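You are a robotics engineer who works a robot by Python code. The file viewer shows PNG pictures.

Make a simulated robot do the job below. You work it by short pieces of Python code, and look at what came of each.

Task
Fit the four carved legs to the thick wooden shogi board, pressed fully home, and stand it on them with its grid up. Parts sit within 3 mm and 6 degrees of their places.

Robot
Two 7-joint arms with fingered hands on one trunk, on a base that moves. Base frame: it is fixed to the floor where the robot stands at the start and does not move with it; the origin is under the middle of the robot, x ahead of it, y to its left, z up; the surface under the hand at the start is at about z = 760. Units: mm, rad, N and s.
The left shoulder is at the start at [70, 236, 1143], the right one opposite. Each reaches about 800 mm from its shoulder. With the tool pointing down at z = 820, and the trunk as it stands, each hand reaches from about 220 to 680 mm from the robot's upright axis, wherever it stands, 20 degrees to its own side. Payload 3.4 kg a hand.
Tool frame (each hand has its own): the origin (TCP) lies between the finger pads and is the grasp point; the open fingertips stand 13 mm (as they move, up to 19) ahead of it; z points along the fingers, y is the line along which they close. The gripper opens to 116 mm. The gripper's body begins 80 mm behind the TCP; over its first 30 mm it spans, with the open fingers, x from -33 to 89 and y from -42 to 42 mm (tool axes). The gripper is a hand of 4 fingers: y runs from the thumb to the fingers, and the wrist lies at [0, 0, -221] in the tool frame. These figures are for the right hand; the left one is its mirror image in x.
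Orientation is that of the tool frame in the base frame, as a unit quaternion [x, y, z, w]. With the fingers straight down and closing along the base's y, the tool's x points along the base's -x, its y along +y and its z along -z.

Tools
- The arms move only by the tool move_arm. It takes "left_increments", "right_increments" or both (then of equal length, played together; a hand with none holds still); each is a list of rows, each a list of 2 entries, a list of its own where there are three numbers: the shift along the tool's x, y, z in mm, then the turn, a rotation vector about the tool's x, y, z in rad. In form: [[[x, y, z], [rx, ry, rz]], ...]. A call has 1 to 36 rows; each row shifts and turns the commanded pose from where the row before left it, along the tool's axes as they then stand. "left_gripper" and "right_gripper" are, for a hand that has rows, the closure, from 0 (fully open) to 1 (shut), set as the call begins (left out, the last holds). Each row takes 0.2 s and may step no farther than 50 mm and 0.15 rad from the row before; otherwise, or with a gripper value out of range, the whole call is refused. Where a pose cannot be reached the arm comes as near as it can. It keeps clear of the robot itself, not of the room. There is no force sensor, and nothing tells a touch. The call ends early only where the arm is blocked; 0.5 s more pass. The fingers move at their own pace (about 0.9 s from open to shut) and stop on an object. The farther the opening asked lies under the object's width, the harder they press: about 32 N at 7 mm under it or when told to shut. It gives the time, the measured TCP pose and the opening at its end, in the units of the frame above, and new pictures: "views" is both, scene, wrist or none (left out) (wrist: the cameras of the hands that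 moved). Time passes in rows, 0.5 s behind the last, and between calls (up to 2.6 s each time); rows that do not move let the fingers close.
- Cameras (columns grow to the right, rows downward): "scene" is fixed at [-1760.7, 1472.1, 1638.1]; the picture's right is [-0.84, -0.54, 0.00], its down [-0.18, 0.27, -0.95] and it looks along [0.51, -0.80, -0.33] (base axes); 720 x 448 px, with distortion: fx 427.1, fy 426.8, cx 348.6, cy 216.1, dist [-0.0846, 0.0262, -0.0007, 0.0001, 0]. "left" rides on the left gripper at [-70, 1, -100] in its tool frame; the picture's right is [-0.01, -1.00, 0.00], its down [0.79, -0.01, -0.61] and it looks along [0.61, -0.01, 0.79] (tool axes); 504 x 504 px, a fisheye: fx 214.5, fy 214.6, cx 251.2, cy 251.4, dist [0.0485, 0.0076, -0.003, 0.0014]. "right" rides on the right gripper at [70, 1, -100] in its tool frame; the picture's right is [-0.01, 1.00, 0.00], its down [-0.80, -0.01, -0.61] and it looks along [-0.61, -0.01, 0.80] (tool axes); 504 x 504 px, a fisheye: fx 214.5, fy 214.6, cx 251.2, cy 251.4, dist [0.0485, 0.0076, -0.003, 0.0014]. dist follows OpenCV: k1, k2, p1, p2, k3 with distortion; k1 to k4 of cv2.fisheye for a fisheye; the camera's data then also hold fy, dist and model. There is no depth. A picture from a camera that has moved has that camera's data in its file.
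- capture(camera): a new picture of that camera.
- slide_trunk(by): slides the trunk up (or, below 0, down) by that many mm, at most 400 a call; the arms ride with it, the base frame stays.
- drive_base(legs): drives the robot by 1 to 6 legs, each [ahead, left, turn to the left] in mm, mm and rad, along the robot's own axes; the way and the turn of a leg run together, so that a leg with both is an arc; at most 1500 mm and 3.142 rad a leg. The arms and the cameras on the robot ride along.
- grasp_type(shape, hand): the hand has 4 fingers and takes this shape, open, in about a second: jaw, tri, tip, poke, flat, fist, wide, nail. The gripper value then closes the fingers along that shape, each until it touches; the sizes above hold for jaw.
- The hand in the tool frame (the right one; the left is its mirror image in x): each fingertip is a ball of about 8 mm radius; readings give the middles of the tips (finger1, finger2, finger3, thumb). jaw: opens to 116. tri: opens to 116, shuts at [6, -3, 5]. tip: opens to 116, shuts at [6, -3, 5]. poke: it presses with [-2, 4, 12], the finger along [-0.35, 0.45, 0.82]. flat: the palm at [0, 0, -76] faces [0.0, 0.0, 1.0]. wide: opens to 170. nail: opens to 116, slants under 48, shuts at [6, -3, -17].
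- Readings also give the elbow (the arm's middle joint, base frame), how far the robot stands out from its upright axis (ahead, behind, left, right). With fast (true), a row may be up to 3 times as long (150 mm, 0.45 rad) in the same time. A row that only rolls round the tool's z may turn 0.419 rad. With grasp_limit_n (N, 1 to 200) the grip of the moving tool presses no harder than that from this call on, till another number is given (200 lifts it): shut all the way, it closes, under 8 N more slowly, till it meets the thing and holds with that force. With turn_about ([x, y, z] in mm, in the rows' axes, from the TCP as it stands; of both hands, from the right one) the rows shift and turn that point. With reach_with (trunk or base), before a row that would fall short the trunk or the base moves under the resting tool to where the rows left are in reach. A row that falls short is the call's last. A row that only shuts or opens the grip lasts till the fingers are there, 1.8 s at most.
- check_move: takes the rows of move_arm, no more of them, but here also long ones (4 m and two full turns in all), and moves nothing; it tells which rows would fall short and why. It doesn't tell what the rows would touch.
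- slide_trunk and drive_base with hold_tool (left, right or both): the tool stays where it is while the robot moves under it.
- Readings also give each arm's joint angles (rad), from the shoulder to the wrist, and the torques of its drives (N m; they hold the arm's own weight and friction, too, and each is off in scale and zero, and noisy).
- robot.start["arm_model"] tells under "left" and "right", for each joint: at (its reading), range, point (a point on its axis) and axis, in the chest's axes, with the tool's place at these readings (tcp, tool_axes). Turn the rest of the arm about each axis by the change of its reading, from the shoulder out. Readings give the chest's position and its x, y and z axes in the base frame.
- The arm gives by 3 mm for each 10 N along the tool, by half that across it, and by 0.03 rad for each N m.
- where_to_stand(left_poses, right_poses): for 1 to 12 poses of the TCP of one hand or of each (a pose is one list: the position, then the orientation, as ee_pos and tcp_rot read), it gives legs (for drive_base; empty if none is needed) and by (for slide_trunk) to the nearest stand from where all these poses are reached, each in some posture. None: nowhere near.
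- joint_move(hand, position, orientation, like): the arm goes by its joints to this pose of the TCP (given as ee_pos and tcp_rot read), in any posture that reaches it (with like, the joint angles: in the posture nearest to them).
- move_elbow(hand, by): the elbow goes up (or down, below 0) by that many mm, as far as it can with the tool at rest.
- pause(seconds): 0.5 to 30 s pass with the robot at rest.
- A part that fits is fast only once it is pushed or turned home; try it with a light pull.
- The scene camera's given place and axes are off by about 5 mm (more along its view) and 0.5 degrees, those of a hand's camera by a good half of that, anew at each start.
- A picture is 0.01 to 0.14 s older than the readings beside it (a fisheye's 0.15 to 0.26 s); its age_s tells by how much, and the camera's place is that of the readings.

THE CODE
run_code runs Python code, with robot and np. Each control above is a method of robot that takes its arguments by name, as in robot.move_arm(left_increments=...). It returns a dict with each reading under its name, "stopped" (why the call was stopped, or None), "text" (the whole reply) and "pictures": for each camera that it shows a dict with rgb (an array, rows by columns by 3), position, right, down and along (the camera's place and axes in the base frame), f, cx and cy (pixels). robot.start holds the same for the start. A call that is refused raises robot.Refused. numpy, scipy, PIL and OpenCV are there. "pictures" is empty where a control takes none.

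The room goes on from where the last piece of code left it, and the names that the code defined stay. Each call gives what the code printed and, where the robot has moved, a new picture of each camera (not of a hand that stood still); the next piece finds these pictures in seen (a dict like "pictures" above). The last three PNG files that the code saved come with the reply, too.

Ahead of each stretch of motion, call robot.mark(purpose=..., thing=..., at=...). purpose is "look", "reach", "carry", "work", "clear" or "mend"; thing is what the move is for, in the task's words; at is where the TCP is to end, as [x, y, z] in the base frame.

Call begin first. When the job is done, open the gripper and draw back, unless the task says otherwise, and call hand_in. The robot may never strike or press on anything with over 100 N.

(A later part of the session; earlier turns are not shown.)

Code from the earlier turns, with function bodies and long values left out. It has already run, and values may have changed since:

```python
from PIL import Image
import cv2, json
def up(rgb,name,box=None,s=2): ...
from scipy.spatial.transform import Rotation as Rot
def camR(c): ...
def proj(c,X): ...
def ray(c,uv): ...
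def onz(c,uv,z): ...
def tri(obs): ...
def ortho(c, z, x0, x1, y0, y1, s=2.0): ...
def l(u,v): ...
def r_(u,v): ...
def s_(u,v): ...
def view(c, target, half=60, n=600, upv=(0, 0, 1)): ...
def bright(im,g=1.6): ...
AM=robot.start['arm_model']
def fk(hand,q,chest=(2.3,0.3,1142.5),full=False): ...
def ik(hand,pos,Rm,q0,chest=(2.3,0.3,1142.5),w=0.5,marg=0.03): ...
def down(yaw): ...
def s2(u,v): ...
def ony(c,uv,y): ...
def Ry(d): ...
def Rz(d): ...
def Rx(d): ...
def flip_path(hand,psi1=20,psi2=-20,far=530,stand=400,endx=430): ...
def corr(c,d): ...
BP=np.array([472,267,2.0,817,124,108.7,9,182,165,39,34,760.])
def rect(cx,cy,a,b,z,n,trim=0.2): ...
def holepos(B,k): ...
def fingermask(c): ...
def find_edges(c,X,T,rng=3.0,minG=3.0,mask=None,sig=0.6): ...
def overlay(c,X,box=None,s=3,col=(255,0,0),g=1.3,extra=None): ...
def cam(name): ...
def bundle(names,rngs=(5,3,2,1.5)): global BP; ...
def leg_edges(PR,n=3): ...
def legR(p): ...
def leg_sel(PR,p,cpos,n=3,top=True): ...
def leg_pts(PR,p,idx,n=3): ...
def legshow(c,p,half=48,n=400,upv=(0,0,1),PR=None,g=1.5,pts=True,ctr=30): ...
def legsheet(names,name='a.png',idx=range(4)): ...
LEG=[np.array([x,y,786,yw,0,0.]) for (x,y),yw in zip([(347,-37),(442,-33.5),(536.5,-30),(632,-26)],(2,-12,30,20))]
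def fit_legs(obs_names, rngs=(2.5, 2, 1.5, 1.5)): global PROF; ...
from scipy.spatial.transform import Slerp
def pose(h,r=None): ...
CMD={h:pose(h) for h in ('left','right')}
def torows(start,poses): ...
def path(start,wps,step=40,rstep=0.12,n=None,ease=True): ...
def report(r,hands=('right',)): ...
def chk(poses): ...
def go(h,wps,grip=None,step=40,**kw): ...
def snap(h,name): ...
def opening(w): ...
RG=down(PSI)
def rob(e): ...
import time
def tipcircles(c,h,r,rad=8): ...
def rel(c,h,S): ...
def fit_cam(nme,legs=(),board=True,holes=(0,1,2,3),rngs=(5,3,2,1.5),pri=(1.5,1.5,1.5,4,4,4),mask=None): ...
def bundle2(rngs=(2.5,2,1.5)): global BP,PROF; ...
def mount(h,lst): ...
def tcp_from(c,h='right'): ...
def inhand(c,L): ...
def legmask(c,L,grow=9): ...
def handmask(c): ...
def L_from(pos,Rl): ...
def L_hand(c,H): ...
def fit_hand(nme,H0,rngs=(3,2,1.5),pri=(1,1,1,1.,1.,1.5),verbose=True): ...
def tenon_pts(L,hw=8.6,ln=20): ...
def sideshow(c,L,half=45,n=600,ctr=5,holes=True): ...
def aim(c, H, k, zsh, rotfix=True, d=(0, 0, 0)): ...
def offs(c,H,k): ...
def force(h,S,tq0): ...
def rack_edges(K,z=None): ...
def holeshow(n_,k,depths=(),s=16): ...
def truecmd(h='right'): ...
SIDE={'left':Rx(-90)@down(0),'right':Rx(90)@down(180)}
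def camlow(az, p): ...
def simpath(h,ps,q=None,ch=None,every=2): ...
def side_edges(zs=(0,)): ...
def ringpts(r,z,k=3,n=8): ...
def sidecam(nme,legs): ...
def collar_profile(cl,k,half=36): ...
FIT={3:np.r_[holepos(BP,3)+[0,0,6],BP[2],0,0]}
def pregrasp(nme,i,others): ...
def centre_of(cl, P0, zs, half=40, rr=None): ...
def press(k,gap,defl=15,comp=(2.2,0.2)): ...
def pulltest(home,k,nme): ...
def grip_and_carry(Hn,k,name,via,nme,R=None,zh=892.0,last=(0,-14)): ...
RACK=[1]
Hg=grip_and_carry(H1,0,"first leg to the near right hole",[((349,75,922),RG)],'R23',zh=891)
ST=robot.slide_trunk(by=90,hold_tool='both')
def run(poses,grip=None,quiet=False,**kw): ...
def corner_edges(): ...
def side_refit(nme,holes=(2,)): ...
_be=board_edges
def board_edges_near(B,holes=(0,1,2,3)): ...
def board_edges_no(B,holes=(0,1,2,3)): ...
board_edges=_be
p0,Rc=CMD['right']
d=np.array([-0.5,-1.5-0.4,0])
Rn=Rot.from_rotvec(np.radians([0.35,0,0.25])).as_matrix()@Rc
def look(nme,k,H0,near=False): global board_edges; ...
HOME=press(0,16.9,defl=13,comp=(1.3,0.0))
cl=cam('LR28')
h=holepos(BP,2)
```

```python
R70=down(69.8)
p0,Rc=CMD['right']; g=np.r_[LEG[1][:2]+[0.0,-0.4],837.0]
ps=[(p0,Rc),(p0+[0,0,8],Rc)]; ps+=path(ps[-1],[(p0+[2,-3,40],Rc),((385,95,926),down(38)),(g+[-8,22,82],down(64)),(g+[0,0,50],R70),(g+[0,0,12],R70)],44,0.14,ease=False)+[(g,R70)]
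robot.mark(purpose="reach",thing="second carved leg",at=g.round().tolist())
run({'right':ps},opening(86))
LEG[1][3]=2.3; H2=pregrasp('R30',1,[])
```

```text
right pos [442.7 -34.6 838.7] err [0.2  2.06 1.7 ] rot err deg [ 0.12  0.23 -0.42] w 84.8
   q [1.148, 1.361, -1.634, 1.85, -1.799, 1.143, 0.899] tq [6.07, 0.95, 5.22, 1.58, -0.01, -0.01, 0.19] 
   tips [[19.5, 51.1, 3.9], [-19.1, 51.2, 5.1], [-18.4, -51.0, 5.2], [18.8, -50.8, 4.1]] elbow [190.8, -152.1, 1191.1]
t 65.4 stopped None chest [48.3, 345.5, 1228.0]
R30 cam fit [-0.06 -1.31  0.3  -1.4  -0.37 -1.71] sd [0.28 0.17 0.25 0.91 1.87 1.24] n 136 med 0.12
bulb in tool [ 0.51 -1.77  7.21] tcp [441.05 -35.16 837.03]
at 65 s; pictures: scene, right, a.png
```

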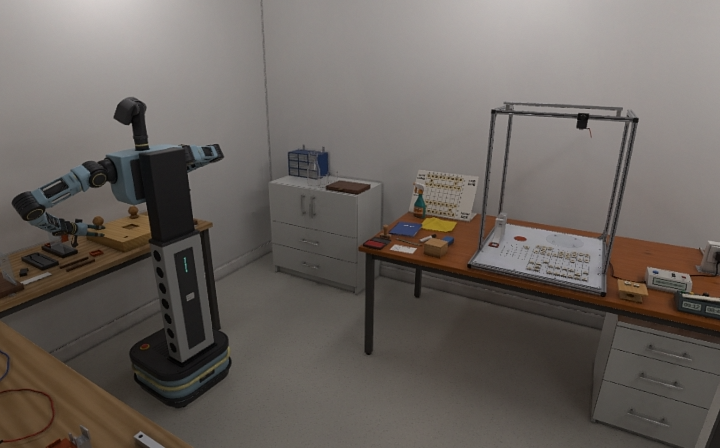

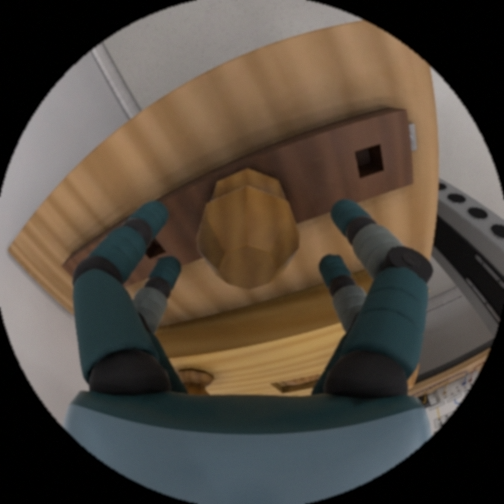

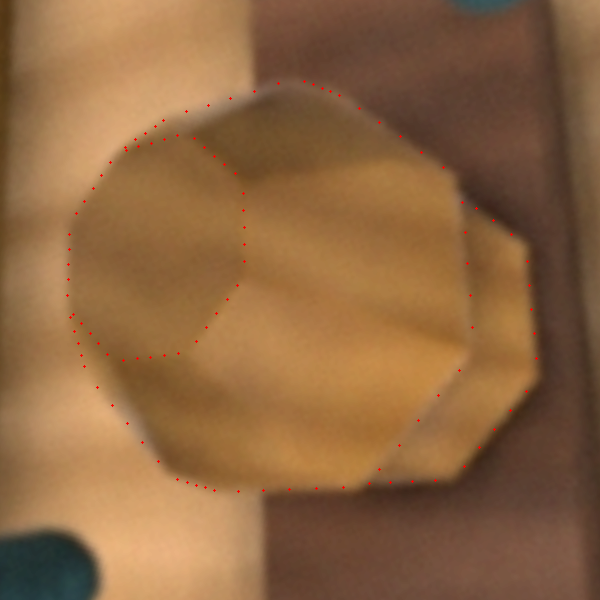

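```python
RACK=[]; OFF=np.array([-0.3,-0.8])
Hg=grip_and_carry(H2,2,"second leg to the near left hole",[((450,70,922),R70),((446,180,924),R70),((395,295,922),R70)],'R31',zh=891.5,last=(9,-14))
c,H,L=look('R32',2,Hg)
cl=cam('LR32'); o,v2=centre_of(cl,holepos(BP,2)+[0,0,32],[-24,-21,-18,-15],rr=[10]*4); print('tenon',o[:,1],o[:,2],v2['right'])
Image.fromarray(overlay(c,board_edges(BP)[0],(0,0,504,400),2)).save('b.png')
```

```text
right pos [442.5 -35.7 837.3] err [-1.27  1.77  1.01] rot err deg [ 0.12  0.23 -0.42] w 39.1
   q [1.148, 1.358, -1.632, 1.841, -1.796, 1.141, 0.894] tq [5.65, 1.15, 4.94, 1.2, 0.0, -0.07, 0.14] 
   tips [[19.0, 25.2, 4.6], [-19.2, 25.0, 3.7], [-19.7, -26.2, 3.9], [18.6, -25.1, 3.6]] elbow [194.6, -151.7, 1190.3]
t 67.5 stopped None chest [48.3, 345.5, 1228.0]
R31g in-hand change [ 0.26 -1.17  0.15 -0.2   0.14  1.8 ] sd [0.23 0.12 0.29 0.28 0.32 0.93] tenon tip in tool [ 0.55 -1.46 65.75]
every row is in reach
right pos [342.  372.8 895.4] err [1.13 1.47 2.91] rot err deg [ 0.03  0.16 -0.42] w 38.9
   q [1.204, 0.258, -1.648, 1.995, -1.965, 1.564, 2.108] tq [7.87, -2.48, 5.0, 2.61, 0.02, -0.02, 0.19] 
   tips [[19.0, 25.2, 4.6], [-19.2, 25.0, 3.7], [-19.7, -26.2, 3.9], [18.6, -25.1, 3.6]] elbow [365.9, 66.5, 1130.5]
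t 71.9 stopped None chest [49.0, 348.1, 1229.7]
R32 in-hand change [-0.    0.19  0.58  0.6   0.14  0.33] sd [0.25 0.16 0.35 0.53 0.48 1.04] tenon tip in tool [ 0.69 -1.88 66.33]
R32 cam fit [ 0.24  0.21  0.94 -0.49 -2.93  0.23] sd [0.31 0.42 0.32 1.94 1.38 1.7 ] n 116 med 0.1
tip-hole [0.58 0.96 8.23] shoulder gap 30.73 yaw -2.03 tilt [-0.3 -0.3]
tcp by vision [341.59 373.24 895.07] cmd [340.87 371.33 892.49]
LR32 cam fit [ 1.67  1.54  0.7   2.73 -3.55 -0.84] sd [0.94 0.41 0.67 0.76 2.33 1.06] n 233 med 0.12
LR32 [ 1.86  1.7   0.49  2.45 -2.56 -0.81] [0.75 0.18 0.1  0.65 1.9  0.85] [243, 28, 70]
tenon [1.3  0.3  0.35 1.5 ] [18.1 20.7 20.2 18.1] [-0.99  0.16  0.  ]
at 72 s; pictures: scene, right, a.png, b.png
```

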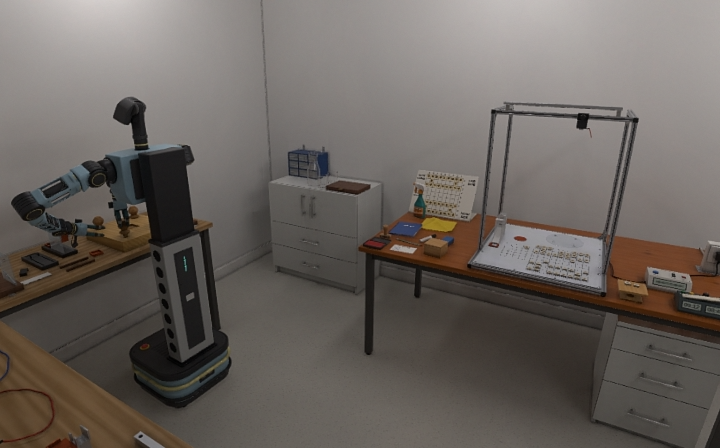

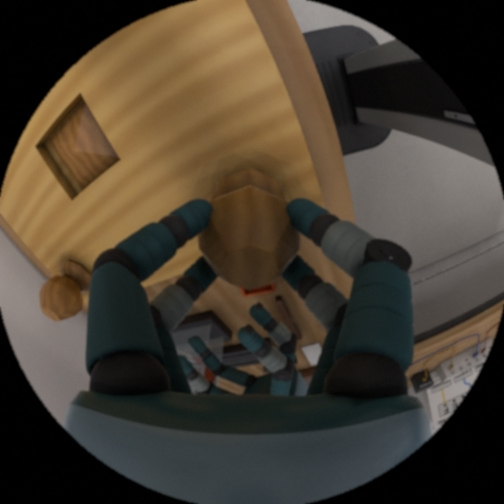

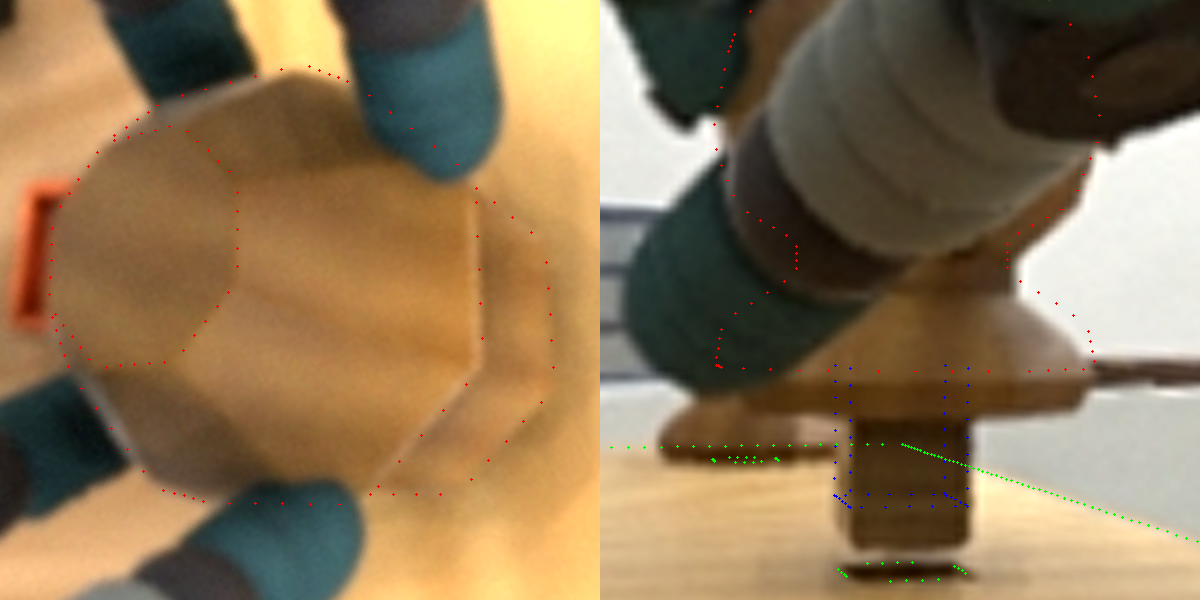

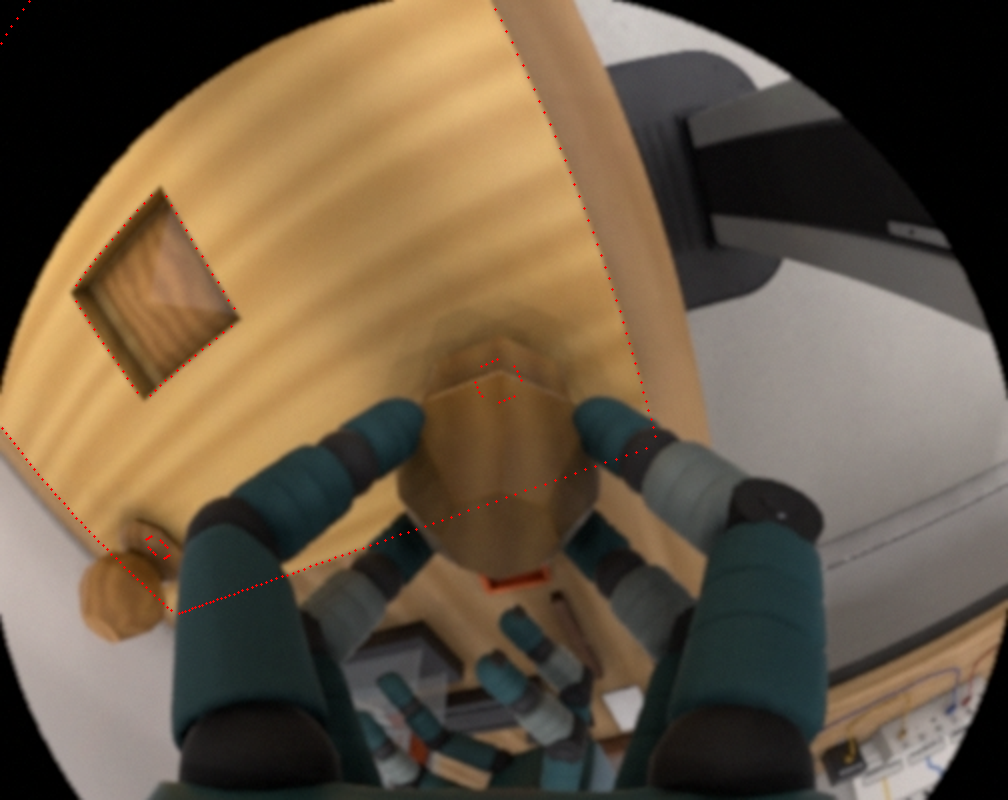

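```python
robot.mark(purpose="work",thing="press the second leg into the near left hole",at=[342,372,870])
p0,Rc=CMD['right']; d=np.array([0.0,-0.5,0]); Rn=Rz(1.7)@Rc
run({'right':[(p0+d+[0,0,-dz],Rn) for dz in (1.5,4,6.5,9,12)]}); TQ0=ST['right_joint torques']
c,H,L=look('R33',2,Hg)
```

```text
right pos [342.9 372.2 881.1] err [2.03 1.37 0.61] rot err deg [ 0.15  0.39 -0.3 ] w 38.9
   q [1.187, 0.26, -1.672, 1.976, -1.986, 1.534, 2.066] tq [7.33, -1.58, 4.35, 2.07, -0.43, 0.12, 0.19] 
   tips [[19.0, 25.2, 4.6], [-19.2, 25.0, 3.7], [-19.7, -26.2, 3.9], [18.6, -25.1, 3.6]] elbow [363.9, 65.3, 1125.3]
t 73.3 stopped None chest [48.8, 348.2, 1229.7]
R33 in-hand change [-0.1   0.26  0.76  0.36  0.15  0.2 ] sd [0.25 0.16 0.35 0.59 0.44 1.09] tenon tip in tool [ 0.6  -1.57 66.51]
R33 cam fit [ 0.35  1.76 -2.47 -1.77 -1.78  0.42] sd [0.33 0.43 0.33 2.05 1.59 1.95] n 93 med 0.1
tip-hole [-0.14  0.01 -2.62] shoulder gap 19.88 yaw -0.07 tilt [-0.25  0.15]
tcp by vision [341.39 372.1  884.4 ] cmd [340.87 370.83 880.49]
LR33 cam fit [ 1.53  1.42  0.66  3.14 -4.06 -0.98] sd [0.99 0.41 0.67 0.79 2.53 1.19] n 209 med 0.12
LR33 [ 1.93  1.6   0.36  2.92 -2.13 -0.57] [0.82 0.18 0.11 0.69 2.05 0.98] [228, 28, 70]
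at 73 s; pictures: scene, right, a.png
```

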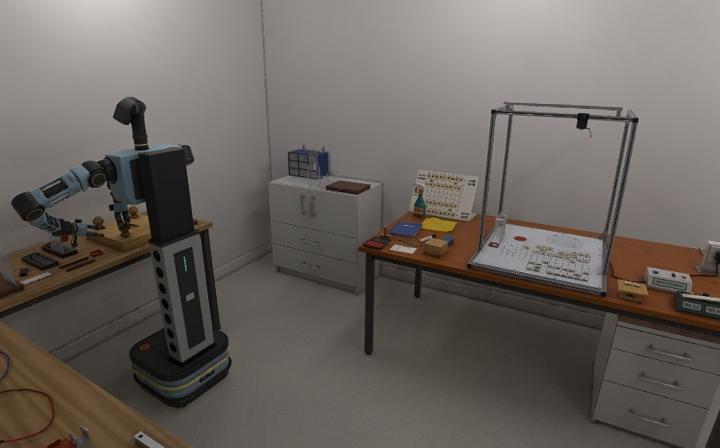

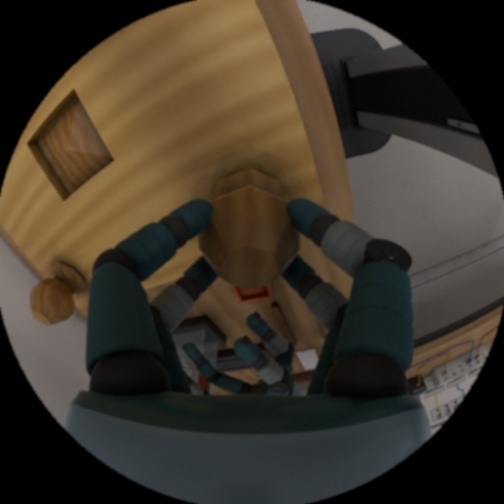

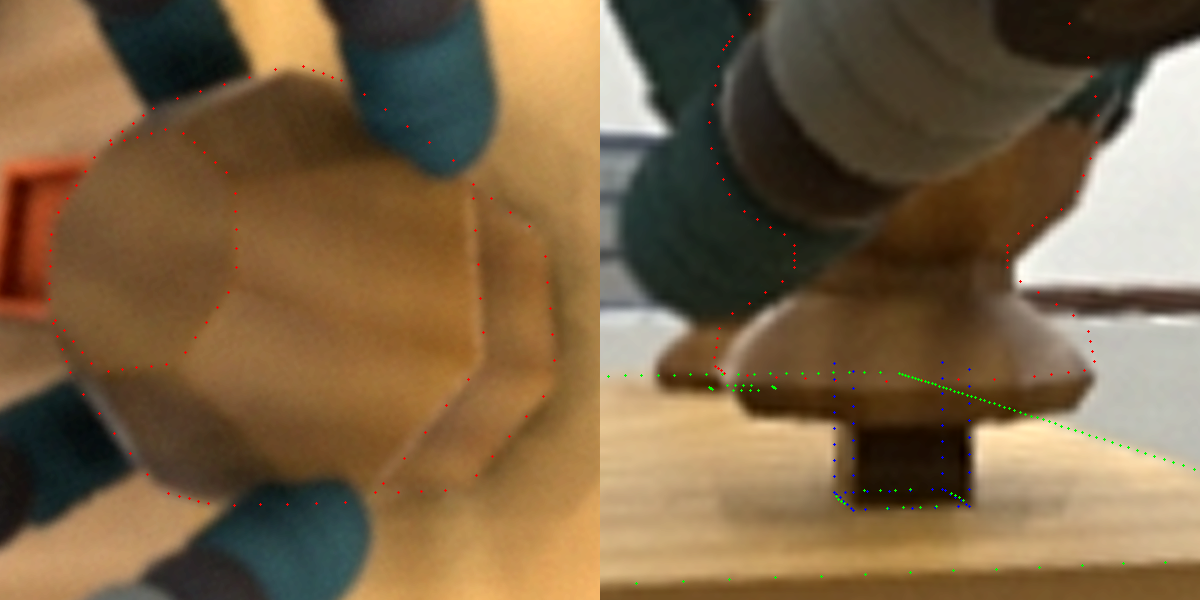

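```python
HOME=press(2,19.3,defl=13.5,comp=(1.2,0.3))
c,H,L=look('R34',2,Hg); cl=cam('LR34'); print('foot of collar',[round(collar_profile(cl,k)[0],2) for k in (2,1,3)])
if not ST.get('short') and abs(collar_profile(cl,2)[0]-0.4)<0.9: g=pulltest(HOME,2,'L35')
```

```text
right pos [340.8 371.  869. ] err [-1.27 -0.13 15.31] rot err deg [ 0.41  0.01 -0.3 ] w 39.0
   q [1.168, 0.258, -1.693, 1.948, -2.016, 1.504, 2.051] tq [1.61, 0.21, -7.47, -2.35, -1.96, -0.67, 0.14] 
   tips [[19.0, 25.2, 4.6], [-19.2, 25.0, 3.7], [-19.7, -26.2, 3.9], [18.6, -25.1, 3.6]] elbow [365.4, 64.0, 1123.0]
t 75.2 stopped None chest [44.5, 345.7, 1230.6]
force by hand [ -1.36   4.53 -39.35  -0.7   -2.56   0.49]
R34 in-hand change [-0.06  0.06 -0.13  0.26 -0.08  0.36] sd [0.27 0.16 0.36 0.5  0.42 1.07] tenon tip in tool [ 0.41 -1.67 65.62]
R34 cam fit [-0.1   0.27  0.33 -2.81 -5.49 -2.09] sd [0.32 0.4  0.35 2.34 1.63 2.12] n 79 med 0.11
tip-hole [ -0.06   0.25 -16.16] shoulder gap 6.34 yaw -0.31 tilt [0.47 0.03]
tcp by vision [341.14 371.62 869.98] cmd [342.07 371.13 853.69]
LR34 cam fit [ 1.26  0.79  0.47  0.84 -3.46 -1.74] sd [0.99 0.41 0.67 0.76 2.55 1.24] n 199 med 0.12
LR34 [ 1.71  0.81  0.37  0.94 -1.2  -1.04] [0.8  0.18 0.11 0.63 2.   1.02] [211, 28, 69]
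foot of collar [np.float64(0.36), np.float64(0.67), np.float64(0.65)]
right pos [341.9 370.9 871.1] err [ 1.43  0.07 -3.09] rot err deg [ 0.21  0.29 -0.3 ] w 39.1
   q [1.171, 0.262, -1.689, 1.967, -2.012, 1.518, 2.065] tq [9.83, -3.45, 8.63, 3.01, -0.93, 0.3, 0.2] 
   tips [[19.0, 25.2, 4.6], [-19.2, 25.0, 3.7], [-19.7, -26.2, 3.9], [18.6, -25.1, 3.6]] elbow [365.4, 64.0, 1123.0]
t 76.2 stopped None chest [49.0, 347.9, 1228.6]
force by hand [ 1.31  4.48 11.39 -0.8   0.1  -0.17]
L35 cam fit [ 0.81  2.24  0.85  2.38 -3.33 -0.77] sd [1.   0.43 0.71 0.79 2.59 1.25] n 196 med 0.13
foot of collar under pull 0.40730775150750503
at 76 s; pictures: scene, right, a.png, c.png
```

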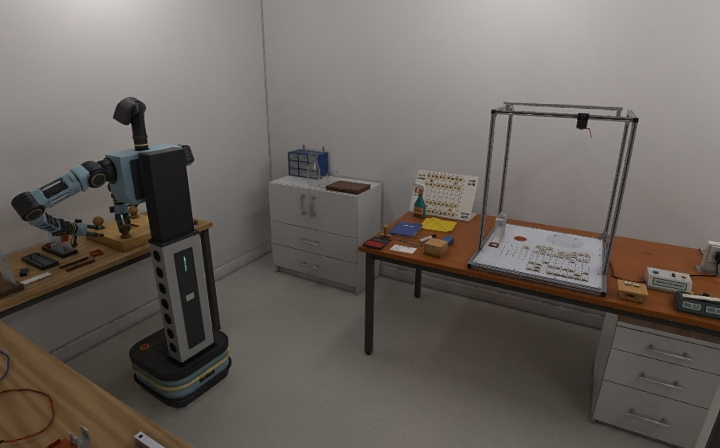

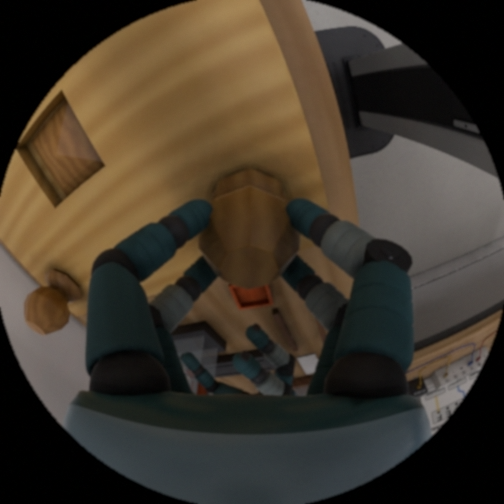

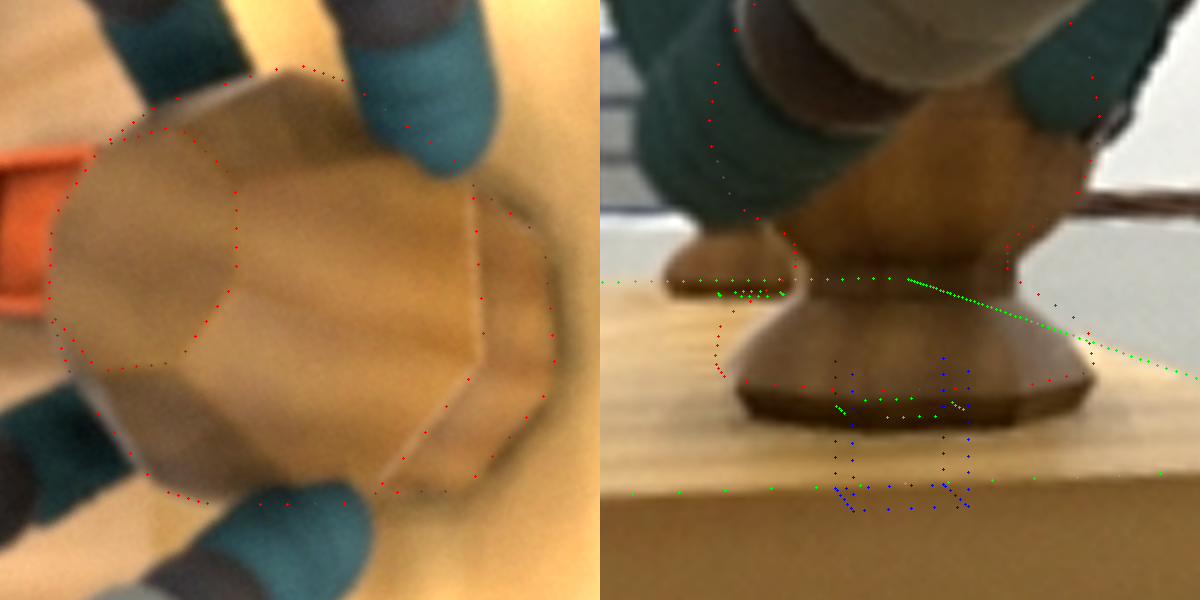

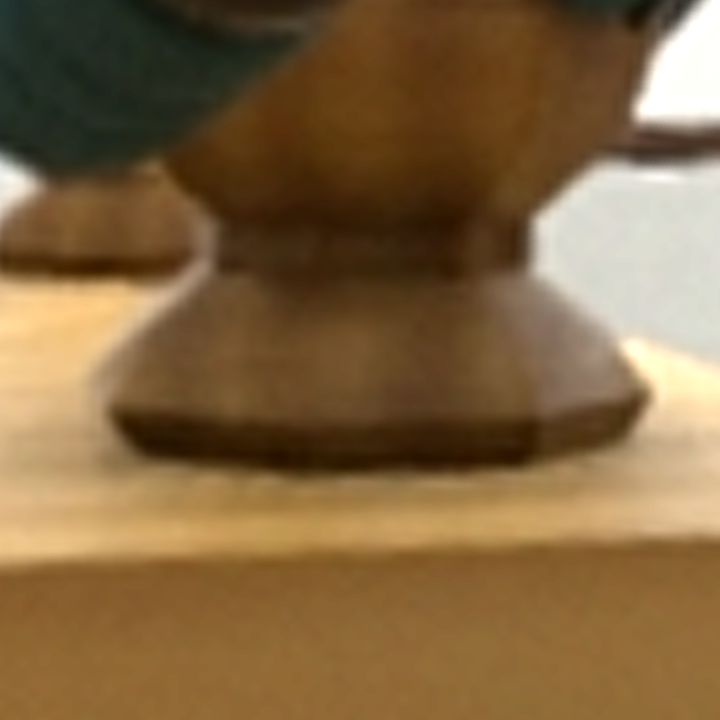

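```python
FIT[2]=np.r_[holepos(BP,2)+[0,0,6],BP[2],0,0]
ZT=BP[3]-58.2
for nme,ys in (('R26',(-100,60,150,250,350)),('R33',(250,300,350,400)),('LR12',(500,600,700))):
    c=cam(nme); X=np.array([[242-0.04*(y-266),y,ZT] for y in ys]); q,n,ok,G=find_edges(c,X,np.tile([-0.04,1,0],(len(X),1)),6,3); print(nme,onz(c,q,ZT)[:,:2].round(1).tolist(),ok)
cl=cam('L1'); cr=cam('R1')
def p2(u,v): return ((u+.5)/2-.5,(v+.5)/2-.5)
for z in (900,920,940): print(z,onz(cl,[p2(424,284),p2(556,279),p2(556,342),p2(428,347)],z)[:,:2].round().tolist(), onz(cr,[p2(922,385),p2(930,352),p2(975,362),p2(968,392)],z)[:,:2].round().tolist())
def heso(nme,s=7):
    c=cam(nme); h=np.array([BP[0],BP[1],BP[3]]); im=bright(ortho(c,BP[3],h[0]-50,h[0]+50,h[1]-45,h[1]+45,s),1.7)
    for d,col in ((8,(255,0,0)),(12,(0,255,0)),(16,(0,80,255))):
        X=np.array(rect(0,0,BP[9],BP[10],-d,12,0.0))[:,:3]@Rz(BP[2]).T+h; r=X-c['position']; X=c['position']+r*((BP[3]-c['position'][2])/r[:,2])[:,None]
        for x,y,_ in X: cv2.circle(im,(int((h[1]+45-y)*s),int((h[0]+50-x)*s)),2,col,-1)
    return im[:700,:630]
Image.fromarray(np.hstack([heso('R17'),heso('R32'),heso('L1')])).save('a.png')
Image.fromarray(np.hstack([bright(view(cam('R5'),[560,610,840],150,700)['rgb'],1.8),bright(view(cam('R1'),[560,610,840],150,700)['rgb'],1.8)])).save('b.png')
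```

```text
R26 [[257.3, -99.8], [252.7, 60.3], [248.5, 150.1], [244.2, 249.9], [240.3, 349.7]] [False  True  True  True  True]
R33 [[245.4, 250.5], [242.9, 300.2], [240.8, 350.0], [239.6, 399.8]] [ True  True  True  True]
LR12 [[235.0, 500.4], [232.5, 600.1], [228.6, 699.5]] [ True  True  True]
900 [[528.0, 640.0], [530.0, 576.0], [497.0, 574.0], [494.0, 640.0]] [[541.0, 602.0], [509.0, 596.0], [508.0, 673.0], [539.0, 682.0]]
920 [[531.0, 637.0], [533.0, 578.0], [503.0, 576.0], [500.0, 637.0]] [[535.0, 575.0], [506.0, 569.0], [504.0, 641.0], [533.0, 649.0]]
940 [[534.0, 633.0], [536.0, 580.0], [509.0, 579.0], [506.0, 633.0]] [[529.0, 548.0], [502.0, 543.0], [500.0, 609.0], [527.0, 617.0]]
at 76 s; pictures: a.png, b.png
```

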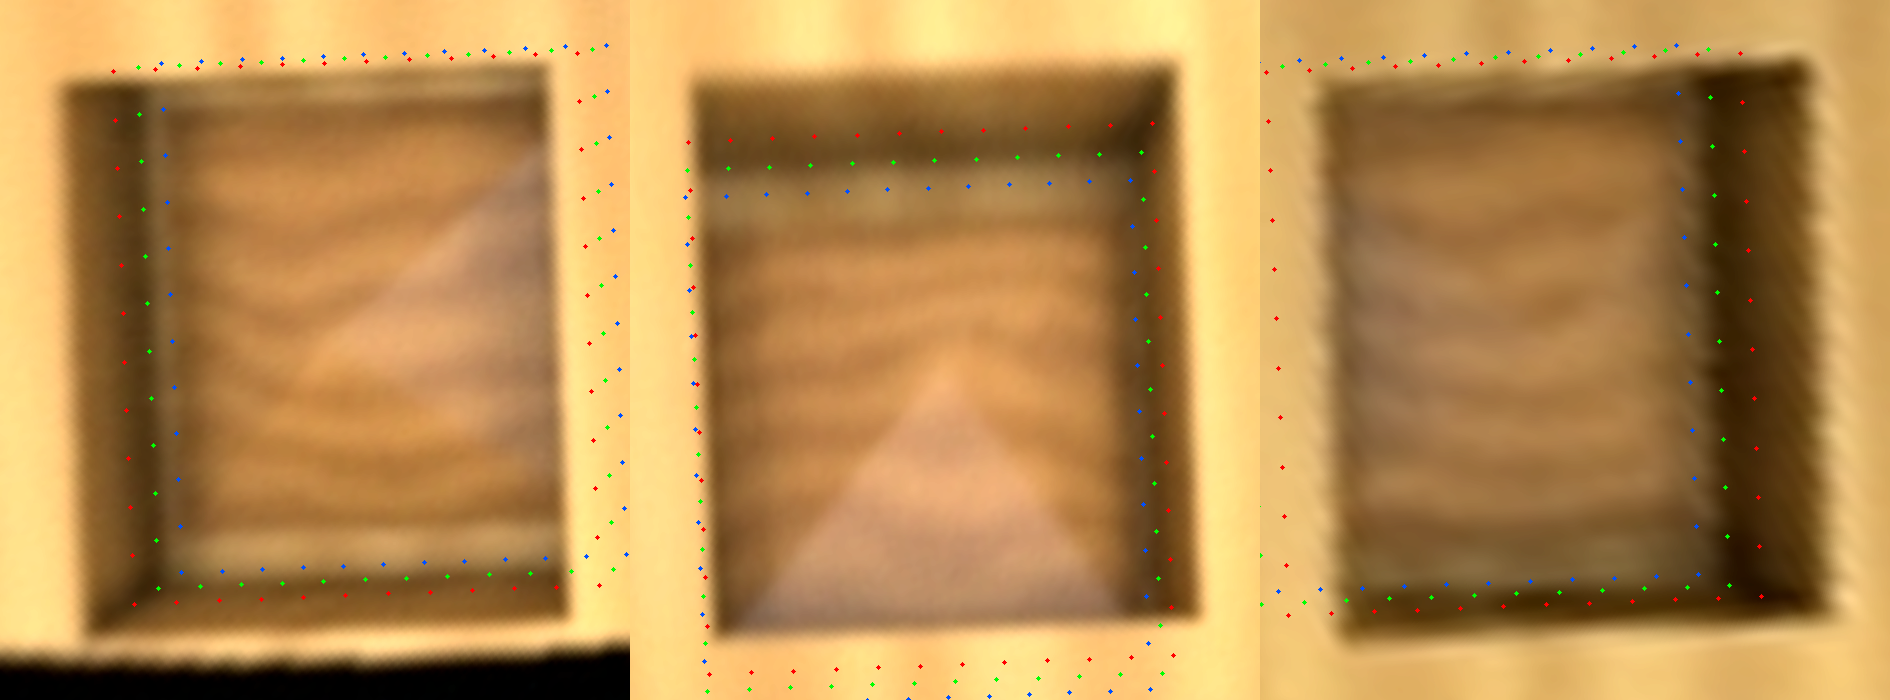

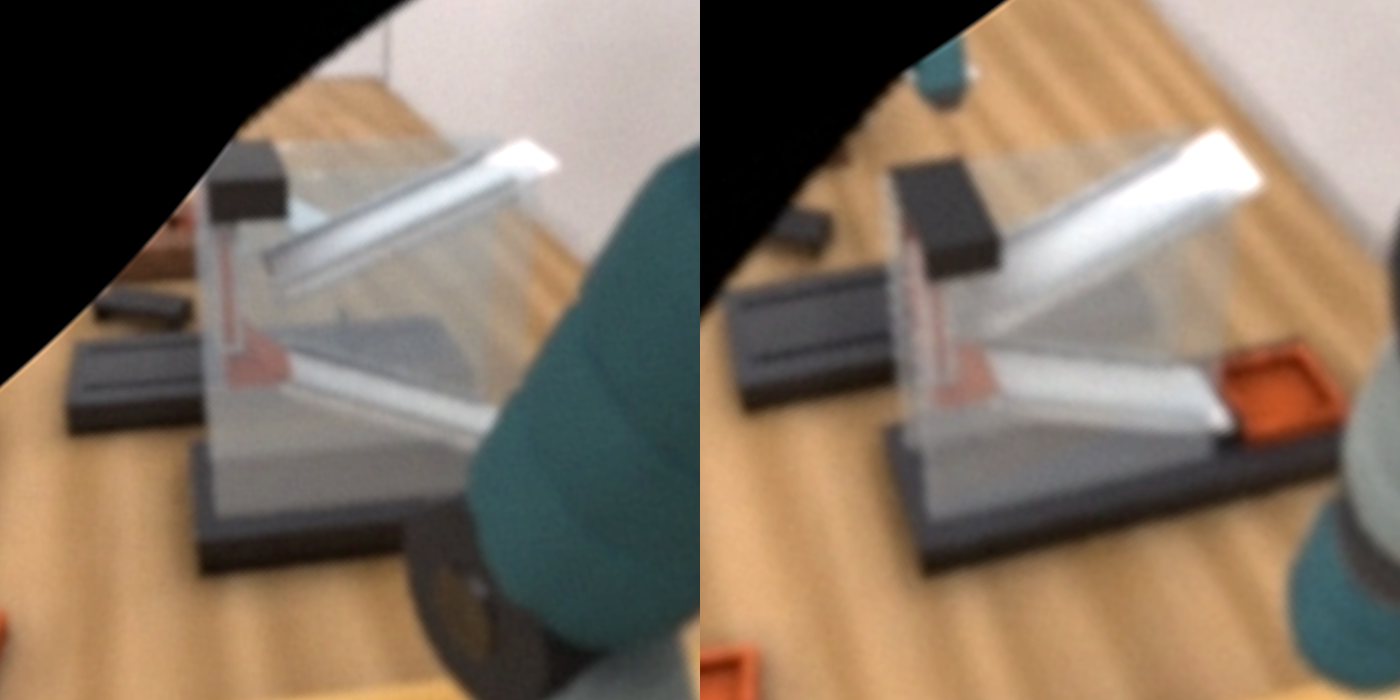

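```python
HL,HW,HT=182.8,167.3,29.1; YAW=BP[2]; U=Rz(YAW)
def bpose_s1(th,piv,y0):
    # board tipped by th about its far bottom edge; piv = x of that edge's middle
    e=np.array([piv,y0+(piv-473)*np.tan(np.radians(YAW)),ZT]); R=U@Ry(th); return e+R@[-HL,0,HT],R
def grip(h,X,depth,psi):
    sg=1 if h=='left' else -1; return np.array([X,sg*(HW-depth),0.]),Rz(sg*psi)@SIDE[h]
def hand(b,g): return b[0]+b[1]@g[0],b[1]@g[1]
def flip_seq(h,psi1,psi2,far=538,stand=385,endx=445,y0=265.8,n1=12):
    g1=grip(h,-HL+31,19,psi1); g2=grip(h,0,26,psi2); out=[]
    for th in np.linspace(0,90,n1+1):
        s=min(1,th/62); piv=far+(stand-far)*(s*s*(3-2*s)*0.5+0.5*s*s); out.append(hand(bpose_s1(th,piv,y0),g1))
    b=bpose_s1(90,stand,y0)
    for s in (0.25,0.5,0.75,1): out.append(hand(b,grip(h,(-HL+31)*(1-s),26-30*np.sin(np.pi*s),psi1+(psi2-psi1)*s)))
    for th in np.linspace(90,180,10):
        s=(th-90)/90; z=np.interp(th,[90,115,150,180],[958,962,925,860]); out.append(hand((np.array([b[0][0]+(endx-b[0][0])*s,b[0][1],z]),U@Ry(th)),g2))
    return out
RGm={h:np.array(AM[h]['range']) for h in AM}
def track(h,seq,q,ch):
    tr=[]
    for p,R in seq:
        q,e=ik(h,p,R,q,ch); tr.append(np.r_[q,e,fk(h,q,ch,True)[2][3]])
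    return np.array(tr)
t0=time.time()
for bx,cz in ((-120,1140),(-120,1060),(-170,1100),(-80,1230),(-150,1000)):
    ch=np.array([bx+2,252.,cz])
    for psi1 in (15,30):
        seq=flip_seq('left',psi1,-10); tr=track('left',seq,np.array([-0.4,0.8,-0.8,1.9,0,0.8,-2.4]),ch)
        mg=np.minimum(tr[:,:7]-RGm['left'][:,0],RGm['left'][:,1]-tr[:,:7]).min(0)
        print(bx,cz,psi1,'err',tr[:,7].max().round(1),tr[:,7].argmax(),'margins',mg,'min|q6|',abs(tr[:,5]).min().round(2),'elbow z',tr[:,10].min().round())
print(time.time()-t0)
```

```text
-120 1140 15 err 80.3 26 margins [0.03 0.03 1.77 0.12 1.67 0.53 0.64] min|q6| 0.72 elbow z 982.0
-120 1140 30 err 20.7 5 margins [0.23 0.82 1.4  0.03 1.49 0.58 0.58] min|q6| 0.64 elbow z 920.0
-120 1060 15 err 0.0 4 margins [0.34 1.09 1.41 0.04 1.84 0.63 0.64] min|q6| 0.81 elbow z 874.0
-120 1060 30 err 34.9 4 margins [0.22 0.75 1.4  0.03 1.55 0.52 0.83] min|q6| 0.68 elbow z 826.0
-170 1100 15 err 79.3 26 margins [0.03 0.03 1.84 0.24 1.71 0.52 0.78] min|q6| 0.69 elbow z 950.0
-170 1100 30 err 0.8 5 margins [0.37 0.96 1.36 0.03 1.56 0.5  0.7 ] min|q6| 0.46 elbow z 936.0
-80 1230 15 err 0.0 7 margins [0.56 0.7  1.39 0.15 2.21 0.53 0.49] min|q6| 0.72 elbow z 1026.0
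-80 1230 30 err 16.8 7 margins [0.16 0.69 1.4  0.03 1.41 0.51 0.42] min|q6| 0.73 elbow z 1017.0
-150 1000 15 err 20.3 26 margins [0.03 0.03 1.72 0.1  1.78 0.47 0.48] min|q6| 0.72 elbow z 974.0
-150 1000 30 err 24.4 3 margins [0.03 0.03 1.61 0.03 1.55 0.47 1.09] min|q6| 0.59 elbow z 778.0
20.370502471923828
at 76 s; pictures: none, as the robot has not moved
```

```python
DRAG=134; ex=U@[1,0,0]; C0=np.array([BP[0],BP[1],BP[3]])
TILT=Rot.from_rotvec(np.radians(18)*(U@[0,1,0])).as_matrix(); RH=TILT@down(90+YAW)
tip_near=RH@np.array([0,8,5.]); print('tool z',RH[:,2],'near row',tip_near,'far row',RH@[0,-8,5.])
P_in=C0+ex*(-BP[9]+13)+[0,0,-2.5]-tip_near; P_end=P_in-ex*(DRAG+4.5); print(P_in,P_end)
p0,Rc=CMD['right']
A=[(p0,Rc),(p0+[0,0,8],Rc)]; A+=path(A[-1],[(p0+[3,-3,42],Rc),(np.array([395,318,915.]),Slerp([0,1],Rot.from_matrix([Rc,RH]))(0.55).as_matrix()),(P_in+[10,3,62],RH)],42,ease=False)
B_=path(A[-1],[(P_in+[4,0,20],RH),(P_in,RH)],22); Cc=path(B_[-1],[(P_end,RH)],18)
b0=(C0-ex*DRAG-[0,0,HT],U); PSI1,PSI2=20,-10
G1={h:grip(h,-HL+31,19,PSI1) for h in ('left','right')}; PRE={}
for h in G1: p,R=hand(b0,G1[h]); PRE[h]=(p-55*R[:,2],R); print(h,p,PRE[h][0])
DRV=np.array([-143,-97,0.])
WAIT={h:(PRE[h][0]-DRV+[0,(10 if h=='left' else -10),165],PRE[h][1]) for h in PRE}
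sl=lambda R1,R2,s:Slerp([0,1],Rot.from_matrix([R1,R2]))(s).as_matrix()
Dr=path(Cc[-1],[(P_end+[14,0,45],RH),(P_end+[25,-20,135],sl(RH,WAIT['right'][1],0.12)),((315,165,985),sl(RH,WAIT['right'][1],0.55)),WAIT['right']],44,0.135)
Dl=path(CMD['left'],[((380,520,905),sl(CMD['left'][1],WAIT['left'][1],0.3)),WAIT['left']],44,0.135,n=len(Dr))
q=simpath('right',A+B_+Cc+Dr,every=4); ql=simpath('left',Dl,every=4); print(len(A),len(B_),len(Cc),len(Dr))
ch=np.array(ST['chest position'])+DRV
for h,q_ in (('right',q),('left',ql)):
    seq=path((WAIT[h][0]+DRV,WAIT[h][1]),[PRE[h]],44)+flip_seq(h,PSI1,PSI2,far=521.6); tr=track(h,seq,q_,ch); print(h); print(tr[::2])
```

```text
tool z [-0.31 -0.01 -0.95] near row [-9.15 -0.36 -2.28] far row [ 6.06  0.24 -7.23]
[455.16 265.1  817.78] [316.77 259.58 817.78]
left [181.36 402.6  788.9 ] [160.51 453.49 788.9 ]
right [193.18 106.24 788.9 ] [176.44  53.84 788.9 ]
0 [340. 371. 874.] [ 1.3   0.24 -1.79  1.97 -1.92  1.42  2.1 ] 0.0 elbow [ 376.   73. 1150.] wrist [ 341.  371. 1096.] cam [318. 304. 974.]
4 [384. 328. 915.] [ 1.5   0.39 -1.8   1.91 -1.57  1.35  1.67] 0.0 elbow [ 378.   32. 1205.] wrist [ 415.  326. 1135.] cam [ 387.  258. 1015.]
8 [464. 267. 869.] [ 1.39  0.41 -1.79  1.45 -1.43  1.43  0.98] 0.0 elbow [ 372.   28. 1176.] wrist [ 532.  270. 1080.] cam [498. 198. 964.]
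12 [447. 265. 818.] [ 1.25  0.41 -1.77  1.43 -1.56  1.38  0.99] 0.0 elbow [ 363.   28. 1140.] wrist [ 515.  267. 1028.] cam [480. 196. 913.]
16 [377. 262. 818.] [ 1.21  0.53 -1.78  1.75 -1.66  1.36  1.19] 0.0 elbow [ 347.   -4. 1134.] wrist [ 446.  265. 1028.] cam [411. 193. 913.]
20 [317. 260. 818.] [ 1.15  0.61 -1.8   1.97 -1.77  1.35  1.35] 0.0 elbow [ 332.  -22. 1125.] wrist [ 385.  262. 1028.] cam [350. 191. 913.]
24 [342. 240. 952.] [ 1.48  0.87 -1.7   2.33 -1.6   1.38  1.29] 0.0 elbow [ 312.  -80. 1207.] wrist [ 371.  217. 1171.] cam [ 365.  161. 1042.]
28 [327. 196. 978.] [ 0.24  1.09 -0.41  2.48 -1.77  1.5   0.62] 42.2 elbow [ 174. -127. 1103.] wrist [ 352.  110. 1176.] cam [ 338.   98. 1050.]
32 [315. 163. 985.] [-0.64  0.37  0.53  2.48 -1.66  1.56 -0.53] 44.5 elbow [ -12.   -2. 1013.] wrist [ 278.  -19. 1104.] cam [ 325.   51. 1031.]
36 [316. 147. 976.] [-0.84  0.19  0.6   2.41 -1.38  1.42 -1.17] 0.0 elbow [ -65.   44. 1033.] wrist [ 227.  -42. 1049.] cam [336.  28. 995.]
40 [319. 141. 954.] [-0.75  0.37  0.43  2.02 -1.    1.46 -1.73] 0.0 elbow [ -35.    2. 1026.] wrist [252. -70. 954.] cam [356.  24. 954.]
0 [419. 493. 877.] [ 0.33  1.31 -1.13  1.98 -0.34  0.4  -0.54] 0.0 elbow [ 158.  841. 1144.] wrist [348. 683. 966.] cam [380. 606. 853.]
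4 [388. 515. 899.] [ 0.    1.47 -0.92  2.09  0.13  0.45 -1.35] 0.0 elbow [ 133.  853. 1178.] wrist [302. 705. 972.] cam [365. 631. 871.]
8 [362. 531. 917.] [ 0.    1.58 -1.05  2.13  0.45  0.62 -2.03] 0.0 elbow [ 130.  857. 1208.] wrist [267. 724. 970.] cam [355. 650. 890.]
12 [337. 545. 933.] [ 0.09  1.64 -1.24  2.12  0.51  0.81 -2.46] 0.0 elbow [ 126.  858. 1222.] wrist [241. 742. 965.] cam [346. 665. 913.]
16 [315. 556. 947.] [ 0.21  1.66 -1.41  2.09  0.47  0.98 -2.79] 0.0 elbow [ 121.  858. 1227.] wrist [225. 757. 958.] cam [337. 676. 938.]
19 [304. 560. 954.] [ 0.3   1.66 -1.51  2.07  0.42  1.06 -2.97] 0.0 elbow [ 118.  858. 1226.] wrist [220. 765. 954.] cam [330. 680. 954.]
8 4 9 20
right
[[  -0.74    0.4     0.37    1.95   -0.98    1.44   -1.81    0.   -173.82 -101.92 1026.95]
 [  -0.62    0.49    0.14    1.63   -0.93    1.4    -2.07    0.   -142.92 -117.34 1016.62]
 [  -0.46    0.52   -0.06    1.32   -0.85    1.41   -2.28    0.   -105.61 -120.68 1002.18]
 [  -0.53    0.59   -0.13    1.65   -0.85    1.13   -2.01    0.   -118.41 -135.84 1016.97]
 [  -0.71    0.86   -0.02    2.05   -0.79    0.89   -1.57    0.01 -121.8  -193.13 1074.64]
 [  -0.74    0.79    0.25    2.28   -1.04    0.99   -0.88    0.01 -132.62 -185.05 1071.03]
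 [  -0.52    0.83    0.3     2.33   -1.11    1.11   -0.3     0.01  -91.14 -193.8  1060.46]
 [  -0.03    1.07   -0.02    2.15   -0.96    1.08    0.04    0.     -2.85 -225.63 1096.36]
 [   0.64    0.94   -0.53    1.72   -0.94    1.26    0.27    0.     95.44 -198.89 1105.67]
 [   0.82    0.85   -0.81    1.33   -0.72    1.34    0.08    0.    130.75 -176.71 1109.62]
 [   0.76    0.67   -0.94    0.93   -0.45    1.48   -0.31    0.    143.7  -137.25 1075.66]
 [   0.79    0.53   -1.06    0.7    -0.3     1.58   -0.46    0.01  160.24 -101.43 1064.23]
 [   0.8     0.59   -1.13    0.8    -0.21    1.47   -0.13    0.    154.11 -116.55 1068.73]
 [   0.79    0.59   -1.17    0.79   -0.18    1.42    0.19    0.    153.34 -116.2  1067.59]
 [   0.8     0.56   -1.19    0.73   -0.19    1.39    0.51    0.    156.03 -108.93 1064.92]
 [   0.84    0.33   -1.21    0.28   -0.24    1.55    0.77    0.15  179.7   -49.28 1059.26]]
left
[[   1.01    1.6    -2.23    2.      0.4     1.06   -2.97    0.29  -23.63  760.45 1205.95]
 [  -0.36    1.23   -0.81    1.67    0.15    1.08   -2.85    0.01  -47.59  737.62 1118.86]
 [  -0.49    0.78   -0.38    1.37   -0.4     1.22   -2.55    0.    -97.63  672.23 1038.79]
 [  -0.61    0.71   -0.2     1.7    -0.64    1.01   -2.17    0.   -125.23  660.34 1039.74]
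 [  -0.86    0.87    0.05    2.09   -0.7     0.82   -1.67    0.01 -140.74  696.46 1092.33]
 [  -0.81    0.56    0.35    2.34   -1.18    1.11   -0.83    0.01 -172.49  639.55 1052.53]
 [  -0.59    0.61    0.42    2.4    -1.23    1.23   -0.25    0.01 -125.77  653.3  1033.78]
 [  -0.24    0.95    0.22    2.23   -1.07    1.14    0.11    0.    -36.85  712.47 1072.63]
 [   0.44    1.     -0.34    1.82   -0.97    1.23    0.31    0.     64.76  710.83 1099.44]
 [   0.65    0.92   -0.63    1.45   -0.76    1.3     0.12    0.     98.79  694.65 1101.1 ]
 [   0.6     0.76   -0.77    1.09   -0.49    1.42   -0.28    0.    109.87  661.21 1067.  ]
 [   0.65    0.65   -0.92    0.9    -0.33    1.49   -0.44    0.    127.51  633.97 1056.16]
 [   0.67    0.71   -1.02    0.98   -0.22    1.39   -0.13    0.    123.57  646.98 1064.48]
 [   0.68    0.72   -1.08    0.97   -0.18    1.33    0.18    0.    123.96  647.52 1065.37]
 [   0.69    0.7    -1.12    0.92   -0.17    1.29    0.49    0.    127.22  642.65 1063.7 ]
 [   0.72    0.57   -1.16    0.68   -0.19    1.35    0.78    0.01  142.42  613.   1053.55]]
at 76 s; pictures: none, as the robot has not moved
```

```python
robot.mark(purpose="reach",thing="the hollow in the board's underside",at=P_in.round().tolist())
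run({'right':A},opening(84),quiet=True)
run({'right':[A[-1]]+B_},1.0)
c=snap('right','R36'); cl=sidecam('L36',list(FIT.values()))
Image.fromarray(bright(view(cl,C0+[0,0,20],70,800)['rgb'],1.7)).save('a.png'); up(bright(c['rgb'],1.5),'b.png',(100,100,400,380),3)
```

```text
right pos [456.2 266.6 822.1] err [1.04 1.5  4.32] rot err deg [ 0.17 -0.09 -0.18] w 0.1
   q [1.134, 0.403, -1.588, 1.401, -1.677, 1.492, 0.963] tq [6.06, -2.02, 1.5, 1.13, -0.46, -0.4, 0.14] 
   tips [[19.0, 5.9, 5.5], [-19.4, 6.2, 3.5], [-19.2, -3.9, 2.9], [18.5, -2.9, 2.8]] elbow [352.3, 28.4, 1117.2]
t 83.6 stopped None chest [46.9, 348.0, 1229.3]
L36 cam fit [ 1.75  2.54  0.69  2.78 -5.83 -0.67] sd [1.   0.45 0.66 1.02 2.58 1.26] n 172 med 0.12
at 84 s; pictures: scene, right, a.png, b.png
```

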